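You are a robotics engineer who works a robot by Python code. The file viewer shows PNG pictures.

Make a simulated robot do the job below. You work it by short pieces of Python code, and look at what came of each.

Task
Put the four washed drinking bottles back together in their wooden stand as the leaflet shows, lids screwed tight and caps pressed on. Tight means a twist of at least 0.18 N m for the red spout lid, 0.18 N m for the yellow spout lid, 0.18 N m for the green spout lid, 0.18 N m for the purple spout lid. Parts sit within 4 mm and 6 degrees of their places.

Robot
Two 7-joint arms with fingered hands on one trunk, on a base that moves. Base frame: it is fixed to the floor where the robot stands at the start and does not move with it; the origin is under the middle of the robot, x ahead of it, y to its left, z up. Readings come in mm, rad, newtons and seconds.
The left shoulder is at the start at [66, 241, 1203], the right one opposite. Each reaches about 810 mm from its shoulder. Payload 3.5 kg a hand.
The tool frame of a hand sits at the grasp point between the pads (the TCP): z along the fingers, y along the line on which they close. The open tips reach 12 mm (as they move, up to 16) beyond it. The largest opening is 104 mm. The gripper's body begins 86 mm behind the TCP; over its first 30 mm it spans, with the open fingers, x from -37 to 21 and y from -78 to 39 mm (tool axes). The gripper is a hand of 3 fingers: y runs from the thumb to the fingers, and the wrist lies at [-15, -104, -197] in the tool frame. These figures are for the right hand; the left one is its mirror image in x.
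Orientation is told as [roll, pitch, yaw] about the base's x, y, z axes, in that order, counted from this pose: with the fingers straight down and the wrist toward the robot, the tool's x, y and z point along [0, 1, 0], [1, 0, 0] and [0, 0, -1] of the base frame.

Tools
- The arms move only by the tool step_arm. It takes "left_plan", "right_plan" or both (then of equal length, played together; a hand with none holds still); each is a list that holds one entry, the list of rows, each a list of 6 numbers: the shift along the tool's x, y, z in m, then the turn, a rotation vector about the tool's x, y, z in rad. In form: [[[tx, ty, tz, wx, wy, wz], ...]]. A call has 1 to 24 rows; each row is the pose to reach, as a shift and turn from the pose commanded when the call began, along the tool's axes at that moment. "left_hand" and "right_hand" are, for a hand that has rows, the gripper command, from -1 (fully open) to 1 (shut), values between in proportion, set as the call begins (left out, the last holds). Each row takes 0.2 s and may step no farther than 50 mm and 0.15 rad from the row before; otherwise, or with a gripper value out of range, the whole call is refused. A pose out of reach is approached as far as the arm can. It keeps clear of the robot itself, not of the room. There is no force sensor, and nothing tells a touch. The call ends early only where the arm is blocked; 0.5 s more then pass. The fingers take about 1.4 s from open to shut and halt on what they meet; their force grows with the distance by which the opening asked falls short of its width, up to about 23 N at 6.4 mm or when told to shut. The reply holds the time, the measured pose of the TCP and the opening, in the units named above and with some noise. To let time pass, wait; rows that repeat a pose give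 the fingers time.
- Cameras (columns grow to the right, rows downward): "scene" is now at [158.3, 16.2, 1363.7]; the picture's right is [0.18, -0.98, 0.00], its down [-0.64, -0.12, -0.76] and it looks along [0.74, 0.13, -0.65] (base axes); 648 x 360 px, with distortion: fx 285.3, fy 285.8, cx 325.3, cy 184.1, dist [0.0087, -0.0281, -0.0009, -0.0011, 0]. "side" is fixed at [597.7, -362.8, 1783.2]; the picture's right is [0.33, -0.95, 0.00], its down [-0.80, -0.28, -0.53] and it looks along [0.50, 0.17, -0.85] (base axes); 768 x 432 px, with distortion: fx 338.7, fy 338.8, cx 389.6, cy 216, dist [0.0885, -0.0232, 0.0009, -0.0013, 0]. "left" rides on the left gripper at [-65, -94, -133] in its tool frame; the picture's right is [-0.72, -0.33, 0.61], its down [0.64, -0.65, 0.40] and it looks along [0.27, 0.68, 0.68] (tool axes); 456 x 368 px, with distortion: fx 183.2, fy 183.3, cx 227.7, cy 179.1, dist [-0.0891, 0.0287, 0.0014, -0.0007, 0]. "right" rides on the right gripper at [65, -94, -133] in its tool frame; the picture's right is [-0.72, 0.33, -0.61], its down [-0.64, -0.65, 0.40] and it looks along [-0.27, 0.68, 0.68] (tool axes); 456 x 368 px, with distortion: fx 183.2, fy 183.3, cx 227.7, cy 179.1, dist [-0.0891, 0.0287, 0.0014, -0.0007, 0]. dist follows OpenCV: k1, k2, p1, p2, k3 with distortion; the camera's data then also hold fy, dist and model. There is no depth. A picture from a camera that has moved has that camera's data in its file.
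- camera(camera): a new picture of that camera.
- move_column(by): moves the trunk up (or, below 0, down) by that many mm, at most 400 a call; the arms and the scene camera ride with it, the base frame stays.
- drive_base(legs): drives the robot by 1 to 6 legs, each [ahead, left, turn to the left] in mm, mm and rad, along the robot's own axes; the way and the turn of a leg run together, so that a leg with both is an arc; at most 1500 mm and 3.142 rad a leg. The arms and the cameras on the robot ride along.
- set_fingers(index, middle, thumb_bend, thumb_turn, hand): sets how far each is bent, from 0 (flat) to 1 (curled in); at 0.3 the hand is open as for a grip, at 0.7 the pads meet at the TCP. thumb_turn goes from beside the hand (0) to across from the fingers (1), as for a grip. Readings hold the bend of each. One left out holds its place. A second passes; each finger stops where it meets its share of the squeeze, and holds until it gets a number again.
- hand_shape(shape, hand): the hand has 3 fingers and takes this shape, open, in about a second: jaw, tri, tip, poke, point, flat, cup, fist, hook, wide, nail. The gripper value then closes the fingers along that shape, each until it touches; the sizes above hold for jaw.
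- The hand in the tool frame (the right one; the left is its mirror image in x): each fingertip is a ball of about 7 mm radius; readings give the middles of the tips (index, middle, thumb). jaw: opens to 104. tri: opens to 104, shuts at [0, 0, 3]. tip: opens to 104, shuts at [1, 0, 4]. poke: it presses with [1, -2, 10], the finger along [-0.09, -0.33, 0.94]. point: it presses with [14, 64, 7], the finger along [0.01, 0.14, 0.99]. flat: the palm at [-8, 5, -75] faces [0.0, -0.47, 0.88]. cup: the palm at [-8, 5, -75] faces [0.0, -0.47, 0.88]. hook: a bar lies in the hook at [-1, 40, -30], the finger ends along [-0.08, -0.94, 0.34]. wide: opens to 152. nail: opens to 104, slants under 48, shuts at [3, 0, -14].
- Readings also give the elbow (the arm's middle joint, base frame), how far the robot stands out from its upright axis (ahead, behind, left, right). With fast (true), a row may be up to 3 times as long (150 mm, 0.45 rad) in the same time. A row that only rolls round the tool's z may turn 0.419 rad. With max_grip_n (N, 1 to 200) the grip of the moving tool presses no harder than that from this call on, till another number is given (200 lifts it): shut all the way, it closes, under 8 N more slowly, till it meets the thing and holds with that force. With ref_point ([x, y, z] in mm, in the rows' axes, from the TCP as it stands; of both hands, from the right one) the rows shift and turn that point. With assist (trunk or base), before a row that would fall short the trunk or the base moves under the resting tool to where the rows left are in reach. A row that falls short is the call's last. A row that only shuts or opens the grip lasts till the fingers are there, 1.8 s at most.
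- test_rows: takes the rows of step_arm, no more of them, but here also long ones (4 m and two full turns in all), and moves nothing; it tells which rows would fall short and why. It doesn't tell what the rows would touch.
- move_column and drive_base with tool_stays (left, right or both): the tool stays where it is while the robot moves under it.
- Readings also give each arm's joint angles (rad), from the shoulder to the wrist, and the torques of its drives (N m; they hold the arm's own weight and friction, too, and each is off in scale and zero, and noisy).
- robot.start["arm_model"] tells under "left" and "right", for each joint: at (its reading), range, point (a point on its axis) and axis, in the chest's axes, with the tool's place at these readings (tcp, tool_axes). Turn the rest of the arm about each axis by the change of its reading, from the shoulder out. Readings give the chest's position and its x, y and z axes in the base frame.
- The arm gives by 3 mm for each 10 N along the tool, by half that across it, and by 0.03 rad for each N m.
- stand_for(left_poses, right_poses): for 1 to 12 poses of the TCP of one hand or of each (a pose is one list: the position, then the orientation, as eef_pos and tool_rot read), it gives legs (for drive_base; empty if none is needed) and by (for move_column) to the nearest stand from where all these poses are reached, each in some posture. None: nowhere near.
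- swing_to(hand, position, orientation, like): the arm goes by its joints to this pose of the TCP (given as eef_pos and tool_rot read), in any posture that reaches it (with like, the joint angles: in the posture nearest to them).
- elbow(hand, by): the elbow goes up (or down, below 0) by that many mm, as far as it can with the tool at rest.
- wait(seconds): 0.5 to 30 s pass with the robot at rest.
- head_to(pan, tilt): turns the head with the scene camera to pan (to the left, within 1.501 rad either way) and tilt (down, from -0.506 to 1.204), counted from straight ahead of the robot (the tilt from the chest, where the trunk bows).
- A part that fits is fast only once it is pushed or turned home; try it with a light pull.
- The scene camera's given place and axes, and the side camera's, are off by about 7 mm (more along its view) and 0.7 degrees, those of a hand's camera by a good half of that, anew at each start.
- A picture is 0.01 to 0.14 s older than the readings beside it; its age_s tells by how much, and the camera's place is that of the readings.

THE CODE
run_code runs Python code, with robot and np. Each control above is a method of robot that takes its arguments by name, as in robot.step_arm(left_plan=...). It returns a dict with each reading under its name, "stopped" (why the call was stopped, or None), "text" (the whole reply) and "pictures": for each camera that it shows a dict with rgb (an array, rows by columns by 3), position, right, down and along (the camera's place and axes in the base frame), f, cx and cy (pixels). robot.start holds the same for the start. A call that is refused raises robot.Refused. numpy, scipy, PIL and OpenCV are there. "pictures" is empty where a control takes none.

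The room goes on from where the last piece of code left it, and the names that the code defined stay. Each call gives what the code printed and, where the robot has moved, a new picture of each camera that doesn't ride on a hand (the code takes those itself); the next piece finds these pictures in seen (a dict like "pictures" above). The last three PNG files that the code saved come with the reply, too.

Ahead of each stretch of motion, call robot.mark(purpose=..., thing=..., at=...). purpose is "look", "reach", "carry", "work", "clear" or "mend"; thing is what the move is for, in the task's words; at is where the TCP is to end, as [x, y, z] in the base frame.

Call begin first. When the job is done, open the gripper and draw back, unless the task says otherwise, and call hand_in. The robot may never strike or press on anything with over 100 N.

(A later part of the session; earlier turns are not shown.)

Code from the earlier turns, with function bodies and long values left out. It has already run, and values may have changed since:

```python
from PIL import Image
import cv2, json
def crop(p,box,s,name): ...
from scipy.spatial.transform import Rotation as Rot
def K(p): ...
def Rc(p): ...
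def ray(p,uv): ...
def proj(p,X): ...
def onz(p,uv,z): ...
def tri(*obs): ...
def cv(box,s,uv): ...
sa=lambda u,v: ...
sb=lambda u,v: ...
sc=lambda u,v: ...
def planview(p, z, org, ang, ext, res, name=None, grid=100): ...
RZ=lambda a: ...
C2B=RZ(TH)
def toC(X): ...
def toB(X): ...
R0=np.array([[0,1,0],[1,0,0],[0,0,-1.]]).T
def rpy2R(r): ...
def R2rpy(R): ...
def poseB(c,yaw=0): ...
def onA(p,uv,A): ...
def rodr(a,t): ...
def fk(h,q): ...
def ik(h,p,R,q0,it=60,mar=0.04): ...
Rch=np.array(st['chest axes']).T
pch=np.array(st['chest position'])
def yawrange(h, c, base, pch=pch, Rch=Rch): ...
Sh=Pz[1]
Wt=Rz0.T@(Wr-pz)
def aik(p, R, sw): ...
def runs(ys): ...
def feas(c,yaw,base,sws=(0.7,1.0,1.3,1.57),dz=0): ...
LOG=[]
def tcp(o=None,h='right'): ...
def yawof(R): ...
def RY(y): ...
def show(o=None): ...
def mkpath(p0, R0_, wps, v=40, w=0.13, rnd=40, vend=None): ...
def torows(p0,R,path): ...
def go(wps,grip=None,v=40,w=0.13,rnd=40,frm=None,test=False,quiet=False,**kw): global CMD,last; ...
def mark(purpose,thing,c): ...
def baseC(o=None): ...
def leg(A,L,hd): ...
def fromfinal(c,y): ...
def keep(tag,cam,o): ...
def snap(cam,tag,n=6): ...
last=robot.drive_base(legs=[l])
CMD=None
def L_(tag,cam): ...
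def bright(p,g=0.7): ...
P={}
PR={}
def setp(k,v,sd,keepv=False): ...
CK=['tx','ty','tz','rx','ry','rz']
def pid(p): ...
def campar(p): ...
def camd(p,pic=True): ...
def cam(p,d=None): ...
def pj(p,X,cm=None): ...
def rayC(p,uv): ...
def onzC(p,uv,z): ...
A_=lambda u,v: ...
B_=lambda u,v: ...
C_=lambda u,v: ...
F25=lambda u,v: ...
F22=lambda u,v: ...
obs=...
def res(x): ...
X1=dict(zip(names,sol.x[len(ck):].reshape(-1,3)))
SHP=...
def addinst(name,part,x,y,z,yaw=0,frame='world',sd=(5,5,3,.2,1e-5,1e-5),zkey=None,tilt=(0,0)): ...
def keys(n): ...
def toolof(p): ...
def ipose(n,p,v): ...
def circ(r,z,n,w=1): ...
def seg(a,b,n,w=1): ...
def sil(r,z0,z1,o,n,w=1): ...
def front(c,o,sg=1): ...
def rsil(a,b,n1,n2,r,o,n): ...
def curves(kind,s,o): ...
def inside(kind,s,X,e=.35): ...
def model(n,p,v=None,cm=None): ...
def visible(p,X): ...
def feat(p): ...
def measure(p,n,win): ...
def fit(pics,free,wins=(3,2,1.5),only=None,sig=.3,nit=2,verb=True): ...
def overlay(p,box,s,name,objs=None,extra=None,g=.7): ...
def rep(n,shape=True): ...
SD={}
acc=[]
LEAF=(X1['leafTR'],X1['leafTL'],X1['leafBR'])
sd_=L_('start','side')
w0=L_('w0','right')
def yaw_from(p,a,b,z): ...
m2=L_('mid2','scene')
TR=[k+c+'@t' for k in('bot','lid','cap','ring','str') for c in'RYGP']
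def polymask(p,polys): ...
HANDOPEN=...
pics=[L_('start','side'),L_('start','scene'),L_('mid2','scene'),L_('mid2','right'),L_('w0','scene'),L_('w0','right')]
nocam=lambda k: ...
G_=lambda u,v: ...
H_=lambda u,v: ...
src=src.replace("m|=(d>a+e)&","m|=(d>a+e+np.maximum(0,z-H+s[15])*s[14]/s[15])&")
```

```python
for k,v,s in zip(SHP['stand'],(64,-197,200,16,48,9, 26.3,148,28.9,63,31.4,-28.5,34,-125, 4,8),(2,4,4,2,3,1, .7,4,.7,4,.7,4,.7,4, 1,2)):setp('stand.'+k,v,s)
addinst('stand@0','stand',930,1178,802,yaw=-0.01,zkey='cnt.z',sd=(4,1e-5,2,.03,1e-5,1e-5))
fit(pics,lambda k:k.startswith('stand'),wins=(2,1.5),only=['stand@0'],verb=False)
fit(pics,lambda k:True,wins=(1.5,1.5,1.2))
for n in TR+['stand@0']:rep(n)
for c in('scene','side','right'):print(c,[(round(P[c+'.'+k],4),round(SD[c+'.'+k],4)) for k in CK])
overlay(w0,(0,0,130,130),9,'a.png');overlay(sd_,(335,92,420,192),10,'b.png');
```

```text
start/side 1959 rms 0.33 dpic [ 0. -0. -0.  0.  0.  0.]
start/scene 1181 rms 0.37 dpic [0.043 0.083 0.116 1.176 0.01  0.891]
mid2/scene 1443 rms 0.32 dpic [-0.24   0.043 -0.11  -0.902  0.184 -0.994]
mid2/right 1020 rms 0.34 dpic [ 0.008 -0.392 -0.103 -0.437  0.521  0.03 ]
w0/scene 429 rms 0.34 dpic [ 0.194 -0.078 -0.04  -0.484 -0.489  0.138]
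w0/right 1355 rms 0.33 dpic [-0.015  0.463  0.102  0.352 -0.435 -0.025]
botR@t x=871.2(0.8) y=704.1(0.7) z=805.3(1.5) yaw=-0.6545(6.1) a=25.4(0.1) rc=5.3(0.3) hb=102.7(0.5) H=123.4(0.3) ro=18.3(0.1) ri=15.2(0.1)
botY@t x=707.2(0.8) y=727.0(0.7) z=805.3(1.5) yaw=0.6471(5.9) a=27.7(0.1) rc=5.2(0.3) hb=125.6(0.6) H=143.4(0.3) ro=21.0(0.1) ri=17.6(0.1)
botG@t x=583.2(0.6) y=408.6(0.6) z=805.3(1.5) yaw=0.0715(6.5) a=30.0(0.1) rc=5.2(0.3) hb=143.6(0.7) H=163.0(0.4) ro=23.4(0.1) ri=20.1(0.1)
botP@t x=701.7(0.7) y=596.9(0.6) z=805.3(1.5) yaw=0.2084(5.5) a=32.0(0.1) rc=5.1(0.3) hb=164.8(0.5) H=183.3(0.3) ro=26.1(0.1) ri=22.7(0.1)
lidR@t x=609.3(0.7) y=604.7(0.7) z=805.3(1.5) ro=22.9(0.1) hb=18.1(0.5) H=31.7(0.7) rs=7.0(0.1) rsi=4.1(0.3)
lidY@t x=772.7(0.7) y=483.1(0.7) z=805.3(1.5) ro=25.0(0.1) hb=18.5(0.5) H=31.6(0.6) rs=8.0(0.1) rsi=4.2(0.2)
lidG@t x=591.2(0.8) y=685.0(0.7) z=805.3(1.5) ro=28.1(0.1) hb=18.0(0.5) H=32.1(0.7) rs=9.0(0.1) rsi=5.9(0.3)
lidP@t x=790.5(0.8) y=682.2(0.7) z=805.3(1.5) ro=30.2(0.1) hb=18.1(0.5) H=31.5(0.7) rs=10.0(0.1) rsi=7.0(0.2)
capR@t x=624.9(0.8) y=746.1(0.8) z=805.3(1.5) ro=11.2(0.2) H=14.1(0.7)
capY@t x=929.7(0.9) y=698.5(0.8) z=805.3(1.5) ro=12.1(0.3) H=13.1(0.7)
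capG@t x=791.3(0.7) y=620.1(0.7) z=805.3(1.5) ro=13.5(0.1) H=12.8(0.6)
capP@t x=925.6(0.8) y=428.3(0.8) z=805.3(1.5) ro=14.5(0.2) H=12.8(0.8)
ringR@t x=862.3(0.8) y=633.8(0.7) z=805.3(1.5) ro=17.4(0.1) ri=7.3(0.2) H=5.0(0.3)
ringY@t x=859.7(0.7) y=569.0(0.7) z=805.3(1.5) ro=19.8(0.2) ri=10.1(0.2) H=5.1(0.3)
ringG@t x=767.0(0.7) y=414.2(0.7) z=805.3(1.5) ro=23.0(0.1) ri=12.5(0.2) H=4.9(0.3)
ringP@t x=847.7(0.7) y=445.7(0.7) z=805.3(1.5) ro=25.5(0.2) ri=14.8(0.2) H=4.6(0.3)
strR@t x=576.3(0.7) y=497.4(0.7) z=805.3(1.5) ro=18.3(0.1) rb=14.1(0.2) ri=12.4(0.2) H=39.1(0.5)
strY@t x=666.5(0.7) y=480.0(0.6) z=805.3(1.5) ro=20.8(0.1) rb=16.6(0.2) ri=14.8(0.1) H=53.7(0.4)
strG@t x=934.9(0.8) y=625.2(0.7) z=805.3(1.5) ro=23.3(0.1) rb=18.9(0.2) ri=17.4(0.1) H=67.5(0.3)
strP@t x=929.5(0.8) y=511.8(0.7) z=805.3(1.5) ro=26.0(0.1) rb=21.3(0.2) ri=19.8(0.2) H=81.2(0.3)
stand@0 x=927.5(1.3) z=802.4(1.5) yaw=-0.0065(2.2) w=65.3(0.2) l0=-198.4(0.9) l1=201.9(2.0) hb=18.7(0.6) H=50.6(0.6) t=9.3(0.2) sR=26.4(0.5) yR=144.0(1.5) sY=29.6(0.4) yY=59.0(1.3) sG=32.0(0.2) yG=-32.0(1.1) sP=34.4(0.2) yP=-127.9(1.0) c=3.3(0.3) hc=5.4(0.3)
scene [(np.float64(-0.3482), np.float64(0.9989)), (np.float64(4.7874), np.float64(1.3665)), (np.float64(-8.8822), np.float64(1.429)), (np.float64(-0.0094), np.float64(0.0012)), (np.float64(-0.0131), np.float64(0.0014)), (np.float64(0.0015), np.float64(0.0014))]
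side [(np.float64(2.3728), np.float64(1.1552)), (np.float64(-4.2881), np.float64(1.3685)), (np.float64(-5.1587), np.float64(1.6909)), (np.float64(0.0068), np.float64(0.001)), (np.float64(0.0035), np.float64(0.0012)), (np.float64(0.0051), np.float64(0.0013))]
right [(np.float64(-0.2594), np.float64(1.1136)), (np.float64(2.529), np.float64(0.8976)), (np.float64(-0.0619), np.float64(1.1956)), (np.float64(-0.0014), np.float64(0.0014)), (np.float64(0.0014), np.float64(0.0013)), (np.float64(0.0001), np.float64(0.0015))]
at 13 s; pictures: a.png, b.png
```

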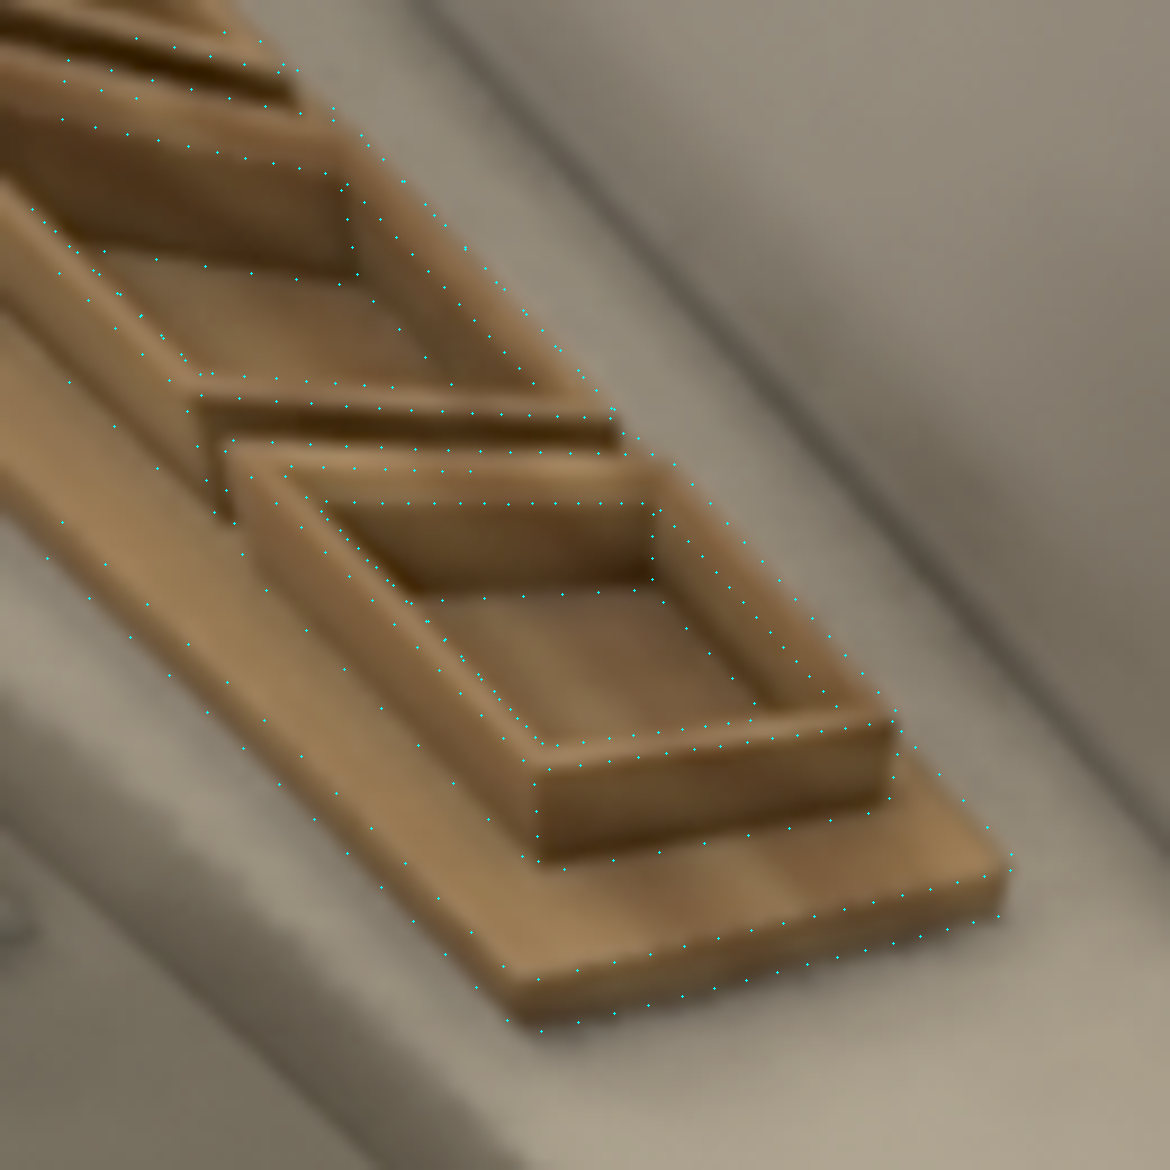

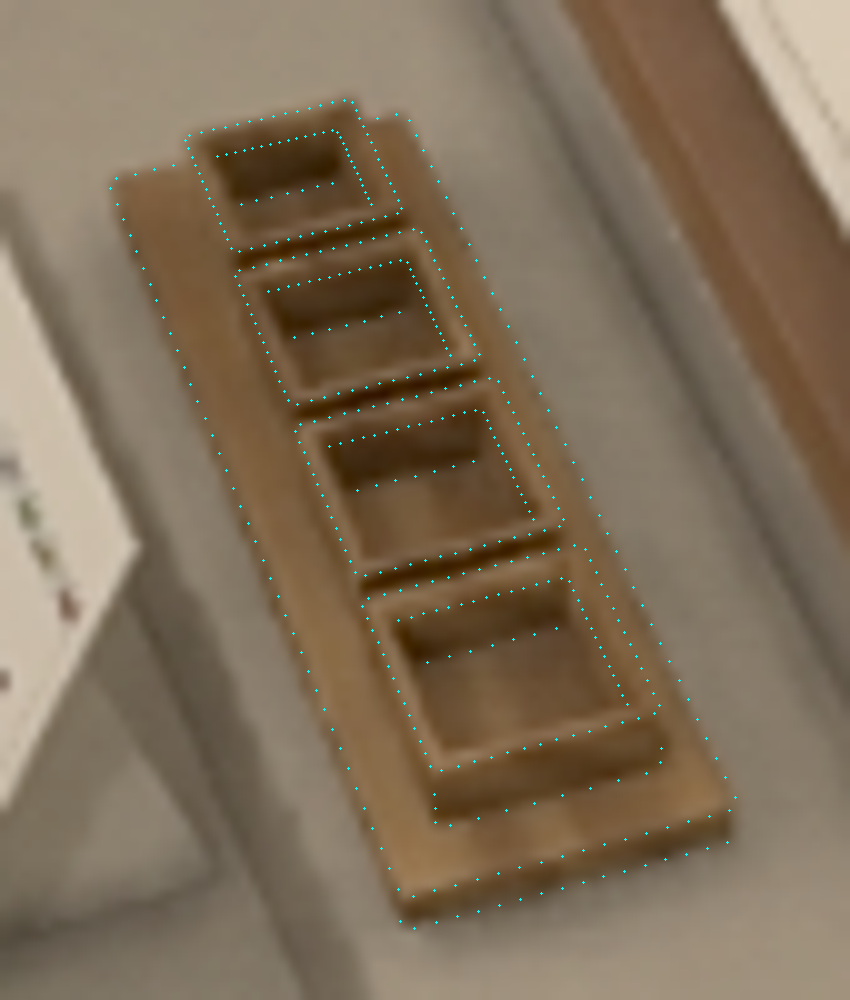

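```python
def pos(n): return np.array([P[k] for k in keys(n)[:3]])
def sock(c,n='stand@0'): return pos(n)+RZ(P[n+'.yaw'])@[0,P['stand.y'+c],P['stand.hb']]
def leafd(X):
    a,b,c=LEAF;u=(b-a);lu_=np.linalg.norm(u);u=u/lu_;v=c-a;v=v-u*(v@u);lv=np.linalg.norm(v);v/=lv
    d=X-a;return np.linalg.norm(d-np.clip(d@u,0,lu_)[:,None]*u-np.clip(d@v,0,lv)[:,None]*v,axis=1)
def clear(Sx,Ex,Wx,p,R):
    ln=lambda a,b:np.linspace(a,b,20)
    return dict(up=leafd(ln(Sx,Ex)).min()-48,fore=leafd(ln(Ex,Wx)).min()-42,hand=leafd(ln(Wx,p+R@[-8,-20,-90])).min()-42,cam=leafd((p+R@[65,-100,-140])[None]).min()-30,wall=1045-max(Ex[0],Wx[0])-48)
def armat(c,yaw,base,sw,dz=0):
    Rb=RZ(base[2]);o=np.array([base[0],base[1],dz]);pr=Rb.T@(np.array(c,float)-o);pc=Rch.T@(pr-pch);Rt=Rch.T@RZ(np.radians(yaw)-base[2])@R0
    s=aik(pc,Rt,sw)
    if not s:return None
    T=lambda x:Rb@(Rch@x+pch)+o;R=RY(yaw)
    return s[0][1],clear(T(Sh),T(s[0][2]),np.array(c)+R@Wt,np.array(c,float),R)
def armnow(o=None):
    o=o or last;Rk=C2B.T@np.array(o['chest axes']).T;pk=toC(o['chest position']);p,R,Pj,A=fk('right',o['right_joint angles']);Q=Pj@Rk.T+pk
    n=Q[5]-Q[1];n/=np.linalg.norm(n);dn=-Rk[:,2];dn=dn-n*(dn@n);dn/=np.linalg.norm(dn);e=Q[3]-Q[1]
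    print('   swivel %.2f'%np.arctan2(e@np.cross(dn,n),e@dn),'D %.0f'%np.linalg.norm(Q[5]-Q[1]),'clear',{k:int(v) for k,v in clear(Q[1],Q[3],Q[5],*tcp(o)).items()})
armnow(robot.start);armnow()
for c in'RYGP':print(c,sock(c))
for dz in(0,60):
  for Lb in(1004,1070,1130):
    base=(246,Lb,np.radians(45));print('dz',dz,'L',Lb)
    t={c:sock(c)+[0,0,P['bot%s.H'%c]-3] for c in'RYGP'}
    t.update({n[:-2]:pos(n)+[0,0,P[n[:-2]+'.H']*(1 if n[:3] in('bot','str') else .4)] for n in TR})
    print({k:runs([y for y in range(-140,170,10) if feas(c,np.radians(y),base,dz=dz)>0.05]) for k,c in t.items()})
    for c in'RYG':
        print('  ',c,[(y,sw,int(min(a[1].values())),min(a[1],key=a[1].get)) for y in(30,75) for sw in(.8,1.1,1.5) for a in[armat(t[c],y,base,sw,dz)] if a])
```

```text
swivel 1.13 D 290 clear {'up': 944, 'fore': 870, 'hand': 762, 'cam': 850, 'wall': 484}
   swivel 1.06 D 365 clear {'up': 302, 'fore': 370, 'hand': 291, 'cam': 289, 'wall': 308}
R [ 928.452 1321.957  821.052]
Y [ 927.899 1236.951  821.052]
G [ 927.307 1145.977  821.052]
P [ 926.684 1050.083  821.052]
dz 0 L 1004
{'R': [[-10, 80]], 'Y': [[-50, 100]], 'G': [[-60, 130]], 'P': [[-50, 150]], 'botR': [[-110, -110], [-80, 150]], 'botY': [[20, 110], [150, 150]], 'botG': [[-120, 40]], 'botP': [[-70, 90]], 'lidR': [[-120, 150]], 'lidY': [[-140, 50]], 'lidG': [[0, 160]], 'lidP': [[-130, 160]], 'capR': [[-140, -130], [0, 160]], 'capY': [[-140, 70]], 'capG': [[-140, 160]], 'capP': [[-70, -40]], 'ringR': [[-140, 90]], 'ringY': [[-140, 60]], 'ringG': [[-140, 10]], 'ringP': [[-120, 0]], 'strR': [[-140, 110]], 'strY': [[-140, 120]], 'strG': [[-130, 60]], 'strP': [[-110, 20]]}
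   R [(30, 0.8, 6, 'fore'), (30, 1.1, 21, 'cam'), (30, 1.5, 21, 'cam'), (75, 0.8, 24, 'fore'), (75, 1.1, 37, 'fore'), (75, 1.5, 47, 'cam')]
   Y [(30, 0.8, -8, 'fore'), (30, 1.1, 13, 'fore'), (30, 1.5, 29, 'cam'), (75, 0.8, -1, 'fore'), (75, 1.1, 26, 'fore'), (75, 1.5, 51, 'cam')]
   G [(30, 0.8, -1, 'fore'), (30, 1.1, 34, 'fore'), (30, 1.5, 41, 'cam'), (75, 0.8, 22, 'fore'), (75, 1.1, 55, 'fore'), (75, 1.5, 60, 'cam')]
dz 0 L 1070
{'R': [[-40, 100]], 'Y': [[-70, 120]], 'G': [[-50, 140]], 'P': [[-50, 150]], 'botR': [[-130, -130], [-90, 110]], 'botY': [[-20, 100]], 'botG': [[-140, 0]], 'botP': [[-80, 70]], 'lidR': [[-140, 130]], 'lidY': [[-140, 10]], 'lidG': [[-120, 150]], 'lidP': [[-140, 160]], 'capR': [[-100, -70], [-50, 160]], 'capY': [[-120, 50]], 'capG': [[-140, 80]], 'capP': [], 'ringR': [[-140, 60]], 'ringY': [[-130, 30]], 'ringG': [[-110, -30]], 'ringP': [[-90, -30]], 'strR': [[-140, 60]], 'strY': [[-140, 40]], 'strG': [[-120, 40]], 'strP': [[-90, -10]]}
   R [(30, 0.8, -14, 'fore'), (30, 1.1, 2, 'up'), (30, 1.5, 21, 'cam'), (75, 0.8, -5, 'fore'), (75, 1.1, 14, 'up'), (75, 1.5, 47, 'cam')]
   Y [(30, 0.8, -16, 'fore'), (30, 1.1, 7, 'fore'), (30, 1.5, 29, 'cam'), (75, 0.8, -12, 'fore'), (75, 1.1, 18, 'fore'), (75, 1.5, 51, 'cam')]
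   G [(30, 0.8, -3, 'fore'), (30, 1.1, 31, 'fore'), (30, 1.5, 41, 'cam'), (75, 0.8, 10, 'fore'), (75, 1.1, 47, 'fore'), (75, 1.5, 60, 'cam')]
dz 0 L 1130
{'R': [[-60, 120]], 'Y': [[-60, 130]], 'G': [[-60, 150]], 'P': [[-60, 150]], 'botR': [[-140, -140], [-110, 70]], 'botY': [[-70, 90]], 'botG': [[-140, -30]], 'botP': [[-90, 50]], 'lidR': [[-140, 120]], 'lidY': [[-120, -20]], 'lidG': [[-130, 140]], 'lidP': [[-140, 90]], 'capR': [[-120, 150]], 'capY': [[-120, 30]], 'capG': [[-140, 40]], 'capP': [], 'ringR': [[-130, 30]], 'ringY': [[-110, 0]], 'ringG': [], 'ringP': [], 'strR': [[-140, 10]], 'strY': [[-140, 0]], 'strG': [[-110, 10]], 'strP': []}
   R [(30, 0.8, -24, 'fore'), (30, 1.1, -5, 'up'), (30, 1.5, 21, 'cam'), (75, 0.8, -19, 'fore'), (75, 1.1, 5, 'up'), (75, 1.5, 47, 'cam')]
   Y [(30, 0.8, -16, 'fore'), (30, 1.1, 8, 'fore'), (30, 1.5, 29, 'cam'), (75, 0.8, -14, 'fore'), (75, 1.1, 16, 'fore'), (75, 1.5, 51, 'cam')]
   G [(30, 0.8, 2, 'fore'), (30, 1.1, 32, 'fore'), (30, 1.5, 41, 'cam'), (75, 0.8, 3, 'fore'), (75, 1.1, 40, 'fore'), (75, 1.5, 60, 'cam')]
dz 60 L 1004
{'R': [[0, 70]], 'Y': [[-40, 100]], 'G': [[-80, 130]], 'P': [[-60, 140]], 'botR': [[-140, 160]], 'botY': [[0, 160]], 'botG': [[-130, 50]], 'botP': [[-80, 90]], 'lidR': [[-140, 160]], 'lidY': [[-140, 30]], 'lidG': [[-120, 160]], 'lidP': [[-140, 160]], 'capR': [[-140, -130], [-100, 160]], 'capY': [[-120, 60]], 'capG': [[-140, 120]], 'capP': [], 'ringR': [[-140, 70]], 'ringY': [[-140, 40]], 'ringG': [[-130, 0]], 'ringP': [[-100, -10]], 'strR': [[-140, 130]], 'strY': [[-140, 80], [160, 160]], 'strG': [[-120, 50]], 'strP': [[-100, 10]]}
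   R [(30, 0.8, 21, 'cam'), (30, 1.1, 21, 'cam'), (30, 1.5, 21, 'cam'), (75, 0.8, 47, 'cam'), (75, 1.1, 47, 'cam'), (75, 1.5, 47, 'cam')]
   Y [(30, 0.8, 19, 'fore'), (30, 1.1, 29, 'cam'), (30, 1.5, 29, 'cam'), (75, 0.8, 30, 'fore'), (75, 1.1, 51, 'cam'), (75, 1.5, 51, 'cam')]
   G [(30, 0.8, 23, 'fore'), (30, 1.1, 41, 'cam'), (30, 1.5, 41, 'cam'), (75, 0.8, 40, 'fore'), (75, 1.1, 60, 'cam'), (75, 1.5, 60, 'cam')]
dz 60 L 1070
{'R': [[-30, 100]], 'Y': [[-70, 120]], 'G': [[-70, 140]], 'P': [[-70, 160]], 'botR': [[-140, 100]], 'botY': [[-80, 140]], 'botG': [[-140, 0]], 'botP': [[-90, 80]], 'lidR': [[-140, 150]], 'lidY': [[-130, 0]], 'lidG': [[-140, 160]], 'lidP': [[-140, 110], [130, 140]], 'capR': [[-130, 160]], 'capY': [[-110, 40]], 'capG': [[-140, 60]], 'capP': [], 'ringR': [[-130, 40]], 'ringY': [[-120, 10]], 'ringG': [[-90, -50]], 'ringP': [], 'strR': [[-140, 40], [150, 160]], 'strY': [[-140, 20]], 'strG': [[-110, 30]], 'strP': [[-80, -20]]}
   R [(30, 0.8, 12, 'fore'), (30, 1.1, 21, 'cam'), (30, 1.5, 21, 'cam'), (75, 0.8, 26, 'fore'), (75, 1.1, 47, 'fore'), (75, 1.5, 47, 'cam')]
   Y [(30, 0.8, 11, 'fore'), (30, 1.1, 29, 'cam'), (30, 1.5, 29, 'cam'), (75, 0.8, 19, 'fore'), (75, 1.1, 47, 'fore'), (75, 1.5, 51, 'cam')]
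   G [(30, 0.8, 22, 'fore'), (30, 1.1, 41, 'cam'), (30, 1.5, 41, 'cam'), (75, 0.8, 31, 'fore'), (75, 1.1, 60, 'cam'), (75, 1.5, 60, 'cam')]
dz 60 L 1130
{'R': [[-60, 110]], 'Y': [[-90, 130]], 'G': [[-70, 150]], 'P': [[-80, 160]], 'botR': [[-140, 70]], 'botY': [[-100, 130]], 'botG': [[-140, -30]], 'botP': [[-110, 70]], 'lidR': [[-140, 70], [150, 160]], 'lidY': [[-100, -40]], 'lidG': [[-140, 150]], 'lidP': [[-140, 70]], 'capR': [[-140, 160]], 'capY': [[-100, 20]], 'capG': [[-140, 30]], 'capP': [], 'ringR': [[-120, 10]], 'ringY': [[-100, -20]], 'ringG': [], 'ringP': [], 'strR': [[-140, 0]], 'strY': [[-140, -10]], 'strG': [[-100, 0]], 'strP': []}
   R [(30, 0.8, 3, 'fore'), (30, 1.1, 21, 'cam'), (30, 1.5, 21, 'cam'), (75, 0.8, 12, 'fore'), (75, 1.1, 38, 'fore'), (75, 1.5, 47, 'cam')]
   Y [(30, 0.8, 10, 'fore'), (30, 1.1, 29, 'cam'), (30, 1.5, 29, 'cam'), (75, 0.8, 14, 'fore'), (75, 1.1, 44, 'fore'), (75, 1.5, 51, 'cam')]
   G [(30, 0.8, 27, 'fore'), (30, 1.1, 41, 'cam'), (30, 1.5, 41, 'cam'), (75, 0.8, 28, 'fore'), (75, 1.1, 60, 'cam'), (75, 1.5, 60, 'cam')]
at 13 s; pictures: none, as the robot has not moved
```

```python
G=lambda w:float(np.clip(1-w/52,-1,1))
def over(c,yaw,z,xo=-1.5): return np.r_[np.array(c[:2])-(RY(yaw)@[xo,0,0])[:2],z]
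c=pos('botR@t');top=c[2]+P['botR.H']
mark('reach','red bottle',over(c,38,top-3))
go([(over(c,38,top+45),38)],grip=G(62));armnow()
print(last['right_fingertips'],last['right_bend'])
p=snap('right','r1');p['objs']=TR+['stand@0']
pt,Rt=tcp();tips=np.array(last['right_fingertips'])@Rt.T+pt
overlay(p,(0,0,456,368),3,'a.png',extra=tips);print(toolof(p)[0]-pt)
```

```text
t 14.3 stop None tcp [871.8 708.6 973.4] yaw 37.9 z-axis [-0.003  0.    -1.   ] w 61.1 elbow [ 524.  595. 1133.] base [ 246.3 1004. ] 45.1 chest z 1206.4
   q [ 2.08   2.276 -1.747  1.724  1.621 -1.14  -0.463] tau [-1.31 -4.58  5.42  0.78  0.41  0.36  0.21]
   swivel 1.18 D 422 clear {'up': 298, 'fore': 288, 'hand': 224, 'cam': 220, 'wall': 197}
[[6.0, 37.4, 4.1], [-10.7, 37.7, 4.3], [-0.7, -37.6, 2.9]] [0.46, 0.46, 0.47, 1.0]
[-0.093 -1.296 -1.083]
at 14 s; pictures: scene, side, a.png
```

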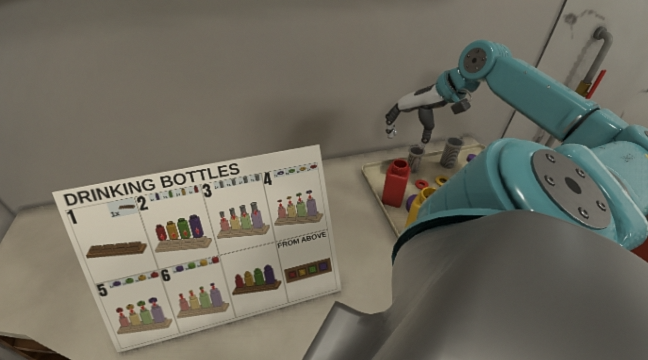

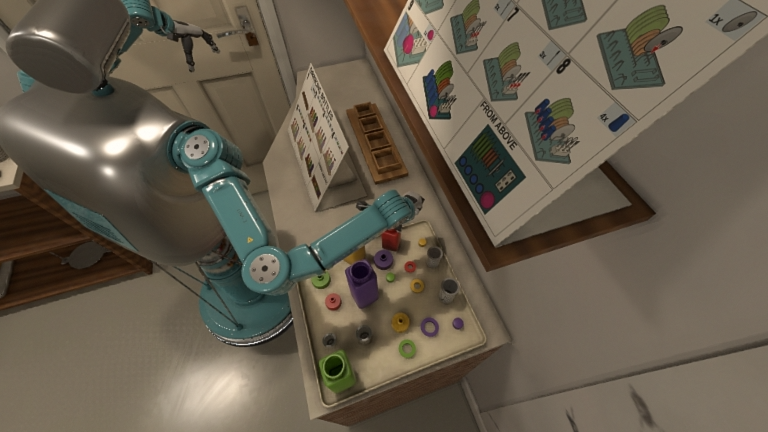

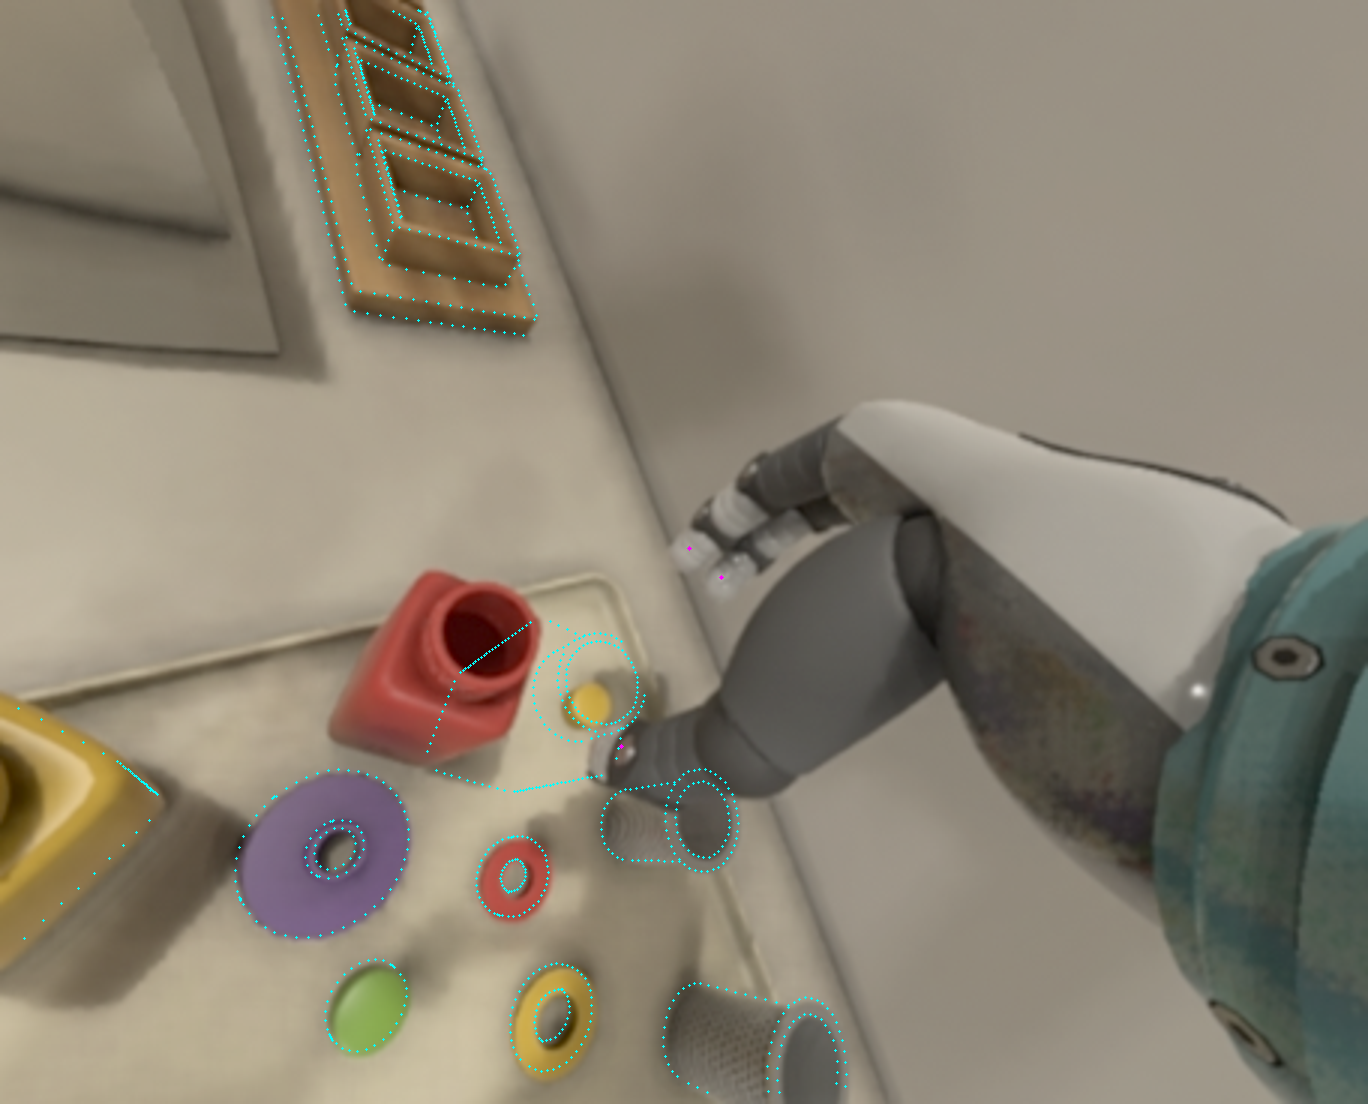

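```python
def handmask(p,grow=0):
    rd=p['rd'];pt,Rt=toolof(p);T=np.array(rd['right_fingertips']);m=np.zeros(p['rgb'].shape[:2],'u1')
    cv2.fillPoly(m,[(np.array([(820,420),(880,392),(1368,500),(1368,1104),(1230,1104),(1140,900),(1020,840),(940,700),(800,790),(700,700),(760,590),(830,520)])/3).round().astype('i4')],1)
    o=cam(p)[0]
    def ball(x,r):
        X=pt+Rt@x;u=pj(p,X);cv2.circle(m,(int(round(u[0]*4)),int(round(u[1]*4))),int(4*(r*p['f']/((X-o)@cam(p)[1][2])+grow)),1,-1,shift=2)
    for t,b,sg in((T[0],np.array([6,28,-72.]),1),(T[1],np.array([-14,28,-72.]),1),(T[2],np.array([0,-48,-70.]),-1)):
        k=t+[0,sg*(5+max(0,55-abs(t[1]))*.3),-26]
        for s in np.linspace(0,1,6):ball(t+(k-t)*s,9.5+2*s);ball(k+(b-k)*s,12+3*s)
    return m.astype(bool)
p['mask']=handmask(p)
ps=snap('scene','r1');pd=snap('side','r1')
q=onzC(p,cv((0,0),3,(490,630)),top);print(q,onzC(ps,(400,164),top))
addinst('botR@t2','botR',q[0],q[1],805,yaw=yaw_from(p,cv((0,0),3,(332,738)),cv((0,0),3,(430,762)),808),zkey='tray.z')
TR=[n if n!='botR@t' else 'botR@t2' for n in TR]
for x in(p,ps):x['objs']=TR+['stand@0']
ps['mask']=polymask(ps,[[(390,360),(392,245),(440,195),(485,135),(648,130),(648,360)]])
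fit([p,ps],lambda k:k.startswith('botR@t2'),wins=(4,3,2),only=['botR@t2'],verb=False);rep('botR@t2')
pics+=[p,ps];fit(pics,lambda k:True,wins=(2,1.5,1.2));rep('botR@t2');rep('botR@t');rep('stand@0');print(P['tray.z'])
for c in('right',):print(c,[(round(P[c+'.'+k],4),round(SD[c+'.'+k],4)) for k in CK])
im=overlay(p,(0,0,456,368),3,None);mk=cv2.resize(p['mask'].astype('u1'),None,fx=3,fy=3,interpolation=0)>0;im[mk]=im[mk]*[.8,.8,1];Image.fromarray(im).save('a.png')
overlay(ps,(350,120,480,240),8,'b.png');
```

```text
[836.082 732.819 928.693] [831.858 734.162 928.693]
botR@t2 x=835.2(0.1) y=732.2(0.1) z=805.3(1.5) yaw=-0.6517(6.1) a=25.4(0.1) rc=5.3(0.3) hb=102.7(0.5) H=123.4(0.3) ro=18.3(0.1) ri=15.2(0.1)
start/side 1953 rms 0.33 dpic [ 0. -0. -0.  0.  0.  0.]
start/scene 1182 rms 0.37 dpic [0.207 0.024 0.191 1.281 0.158 0.682]
mid2/scene 1435 rms 0.32 dpic [-0.168  0.134 -0.235 -0.941  0.071 -1.406]
mid2/right 1014 rms 0.34 dpic [ 0.152 -0.306 -0.182 -0.848  0.147 -0.074]
w0/scene 427 rms 0.33 dpic [-0.041 -0.095  0.052 -0.169 -0.322  0.511]
w0/right 1359 rms 0.33 dpic [ 0.66   0.432  0.045 -0.539 -0.851 -0.208]
r1/right 1081 rms 0.34 dpic [-0.839 -0.074  0.146  1.269  0.821  0.33 ]
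r1/scene 478 rms 0.37 dpic [-0.012 -0.017 -0.04  -0.383 -0.175  0.271]
botR@t2 x=834.8(0.7) y=733.5(0.6) z=805.0(1.5) yaw=-0.6550(6.7) a=25.4(0.1) rc=5.3(0.3) hb=103.2(0.4) H=123.1(0.2) ro=18.3(0.1) ri=15.0(0.1)
botR@t x=871.8(0.7) y=704.2(0.6) z=805.0(1.5) yaw=-0.6553(5.8) a=25.4(0.1) rc=5.3(0.3) hb=103.2(0.4) H=123.1(0.2) ro=18.3(0.1) ri=15.0(0.1)
stand@0 x=928.3(1.1) z=802.7(1.5) yaw=-0.0092(1.7) w=65.3(0.2) l0=-198.7(0.8) l1=201.2(2.0) hb=18.3(0.5) H=50.5(0.5) t=9.1(0.2) sR=26.5(0.5) yR=142.9(1.4) sY=29.4(0.3) yY=57.4(1.2) sG=32.0(0.2) yG=-33.0(1.0) sP=34.5(0.2) yP=-128.5(0.9) c=3.1(0.3) hc=5.5(0.2)
805.02210332572
right [(np.float64(-0.9957), np.float64(1.0654)), (np.float64(1.8995), np.float64(0.8161)), (np.float64(0.8212), np.float64(1.1289)), (np.float64(-0.0019), np.float64(0.0012)), (np.float64(0.0019), np.float64(0.0011)), (np.float64(0.0008), np.float64(0.0012))]
at 14 s; pictures: a.png, b.png
```

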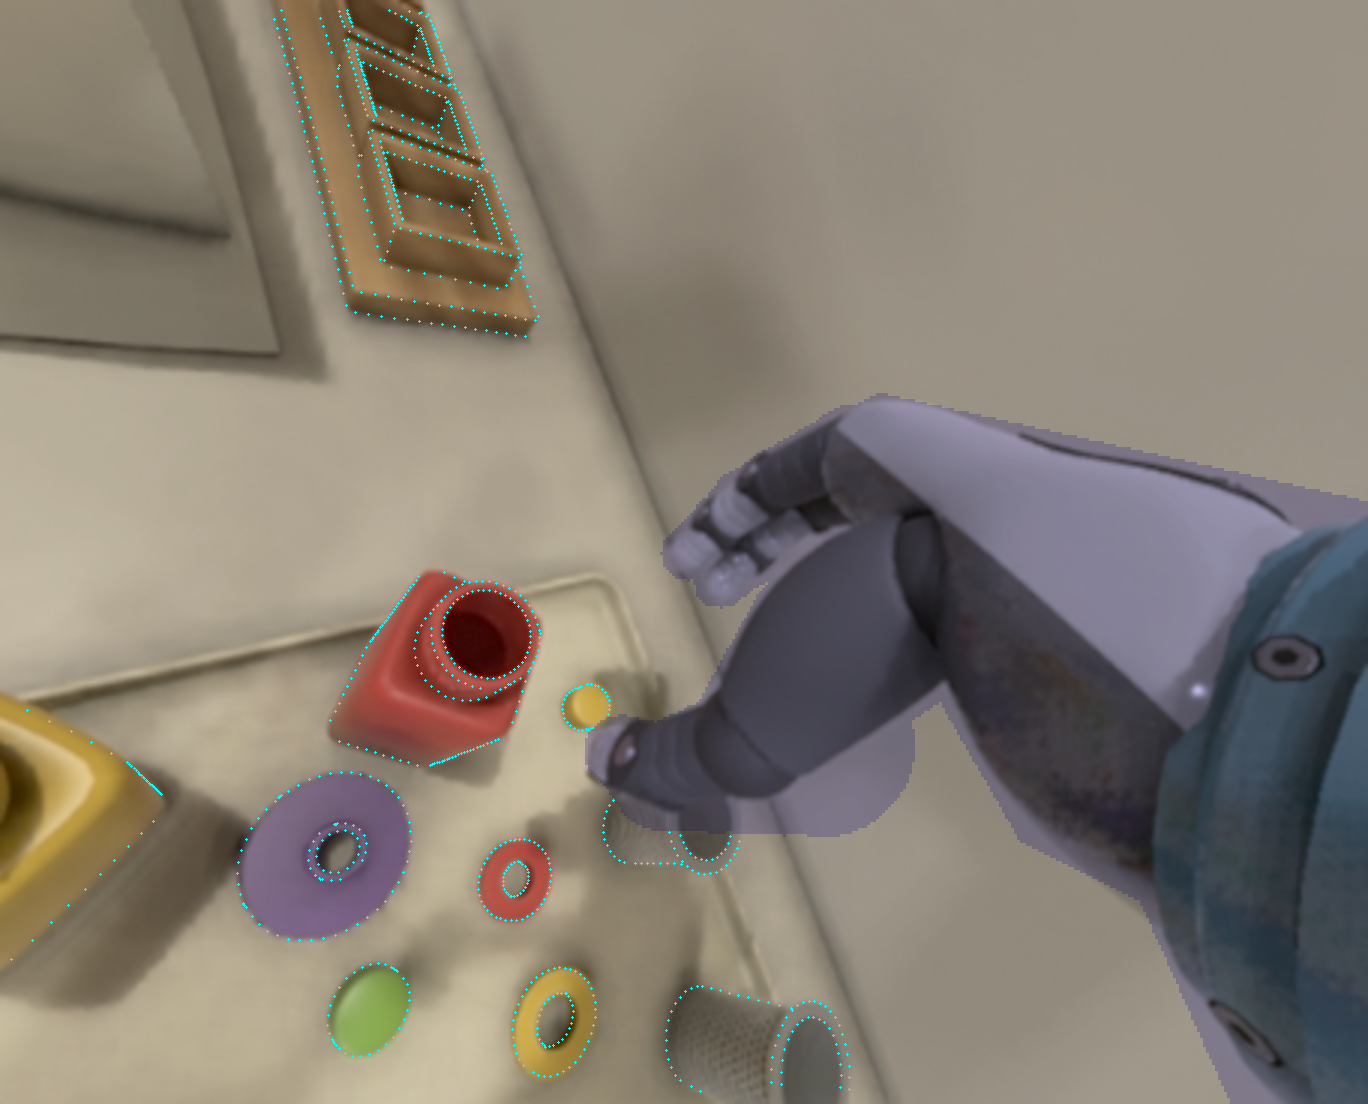

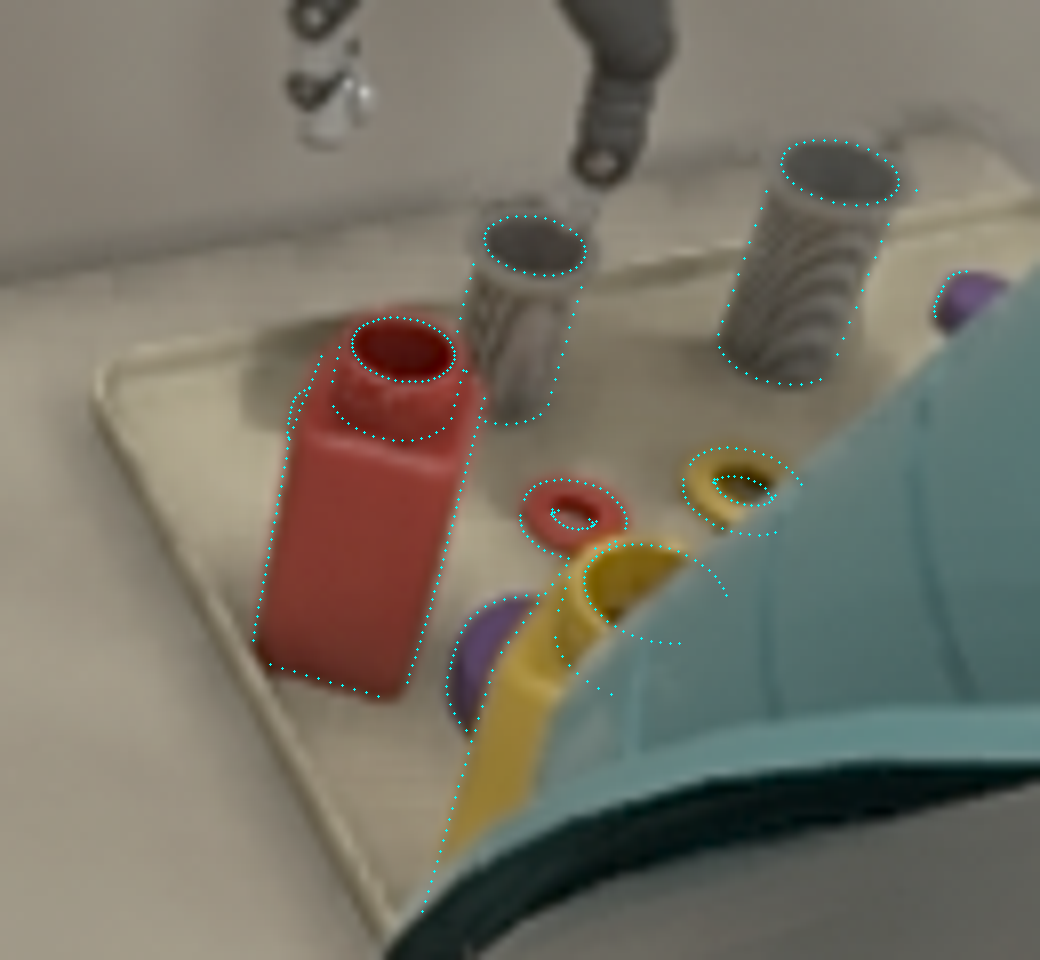

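```python
def sync(p):
    global CMD
    a=toolof(p);old=CMD;CMD=a
    if old is not None:print('   sync: actual-cmd',(a[0]-old[0]).round(2),(Rot.from_matrix(a[1]@old[1].T).as_rotvec()*1000).round(1),' reading-actual',(tcp(p['rd'])[0]-a[0]).round(2))
def grip(g,**kw):
    global last
    last=robot.step_arm(right_plan=[[[0,0,0,0,0,0]]],right_hand=g,**kw)
    print('   grip t',last['t'],'w',last['right_grip_width'],last['right_fingertips'],last['stopped'])
sync(p)
c=pos('botR@t2');top=c[2]+P['botR.H']
mark('reach','red bottle',over(c,38,top-5))
go([(over(c,38,top+30),38),(over(c,38,top-5),38)],v=25,rnd=15)
p=snap('right','r2');p['objs']=TR+['stand@0'];p['mask']=handmask(p)
fit([p],lambda k:k.startswith(pid(p)),wins=(3,2,1.5));sync(p)
print('in tool',CMD[1].T@(c+[0,0,P['botR.H']]-CMD[0]))
overlay(p,(60,100,340,340),4,'a.png');
```

```text
sync: actual-cmd [ 1.08  2.6  -1.82] [ 0.3  1.3 -0.9]  reading-actual [0.42 0.73 1.53]
t 15.8 stop None tcp [833.5 734.5 924.5] yaw 37.8 z-axis [-0.001  0.002 -1.   ] w 61.1 elbow [ 490.  592. 1118.] base [ 246.3 1004. ] 45.1 chest z 1205.2
   q [ 2.086  2.402 -1.888  1.911  1.518 -1.011 -0.386] tau [-1.43 -4.05  5.22  0.53  0.41  0.34  0.14]
r2/right 966 rms 0.48 dpic [-1.029 -1.19   0.986 -0.176  1.3   -1.214]
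   sync: actual-cmd [-0.58 -0.87  0.41] [ 0.6  0.5 -2. ]  reading-actual [0.22 0.68 0.97]
in tool [-1.165  0.99  -4.589]
at 16 s; pictures: scene, side, a.png
```

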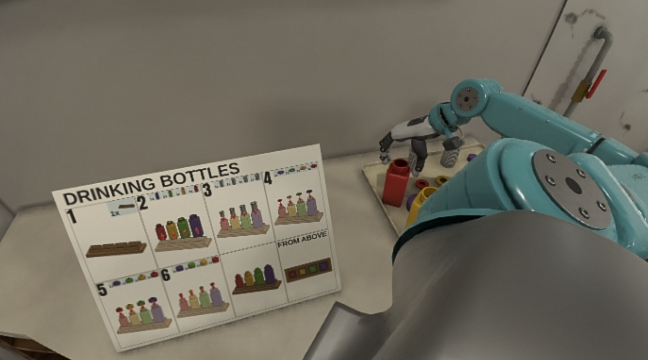

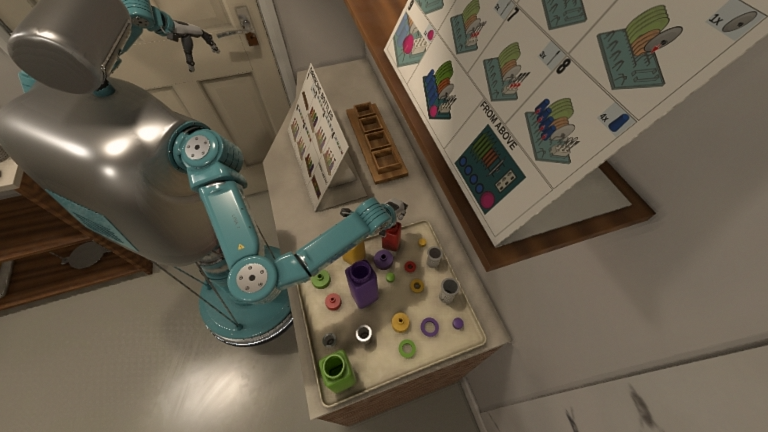

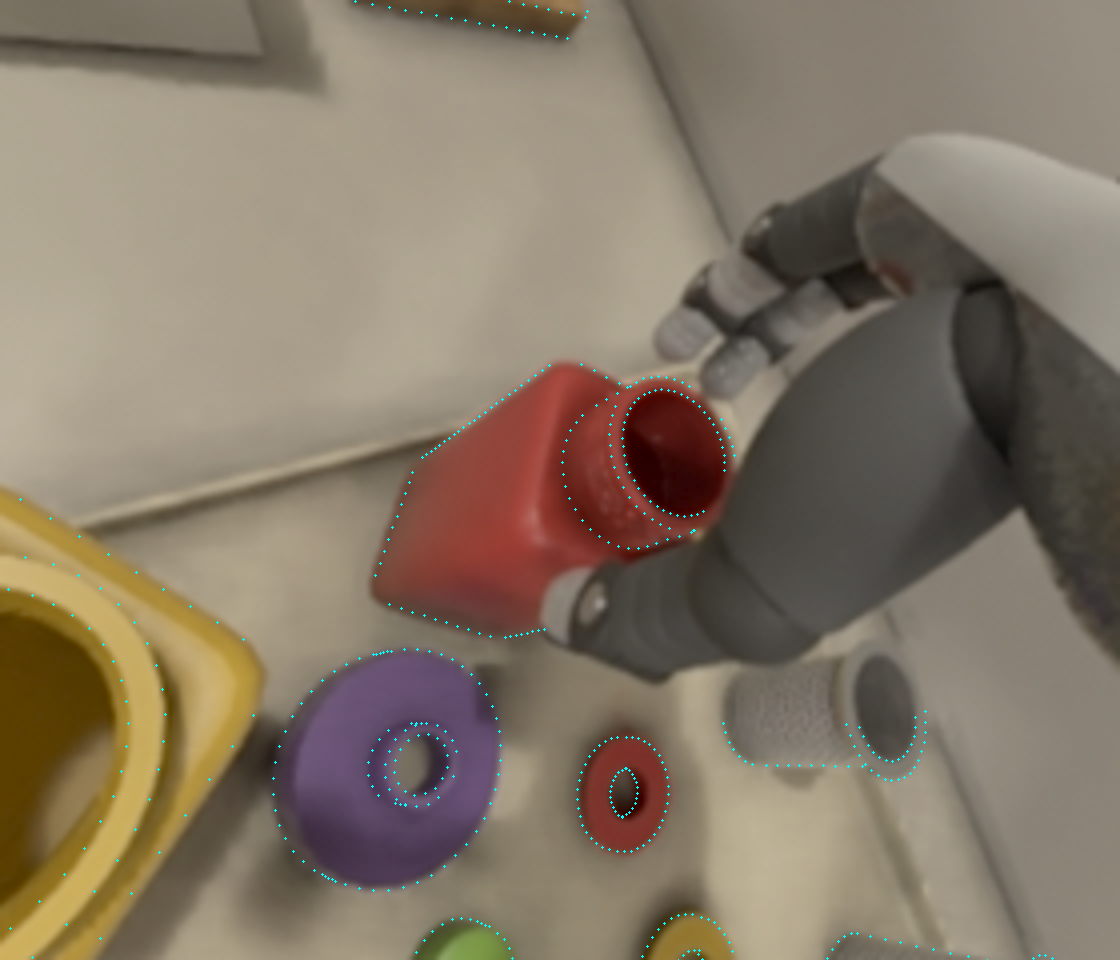

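```python
pics.append(p)
grip(1.0)
mark('carry','red bottle',sock('R')+[0,0,118])
p0=CMD[0].copy()
go([(p0+[0,0,60],38),((915,900,1005),58),((925,1010,1005),68)],v=35,rnd=35);armnow();print(last['right_fingertips'])
p=snap('right','r3');p['mask']=handmask(p)
addinst('botR@h','botR',-1.2,1,118.5,yaw=P['botR@t2.yaw']-np.radians(38),frame='hand',sd=(2,2,2,.1,.05,.05))
TR.remove('botR@t2');p['objs']=TR+['stand@0','botR@h']
overlay(p,(0,0,456,368),3,'a.png');
```

```text
grip t 17.5 w 29.2 [[6.7, 21.1, 4.5], [-11.9, 21.1, 4.4], [-0.7, -22.8, 2.4]] None
t 20.5 stop None tcp [ 923.4 1008.5 1003.9] yaw 68.2 z-axis [-0.001 -0.003 -1.   ] w 28.1 elbow [ 706.  705. 1210.] base [ 246.3 1004. ] 45.1 chest z 1209.1
   q [ 2.021  1.499 -1.932  1.627  1.801 -0.92  -0.354] tau [ 5.64 -3.54  5.55 -0.73  0.38  0.42  0.15]
   swivel 1.53 D 441 clear {'up': 229, 'fore': 140, 'hand': 110, 'cam': 67, 'wall': 98}
[[6.6, 20.5, 4.7], [-12.2, 21.2, 3.1], [1.0, -22.3, 3.0]]
at 21 s; pictures: scene, side, a.png
```

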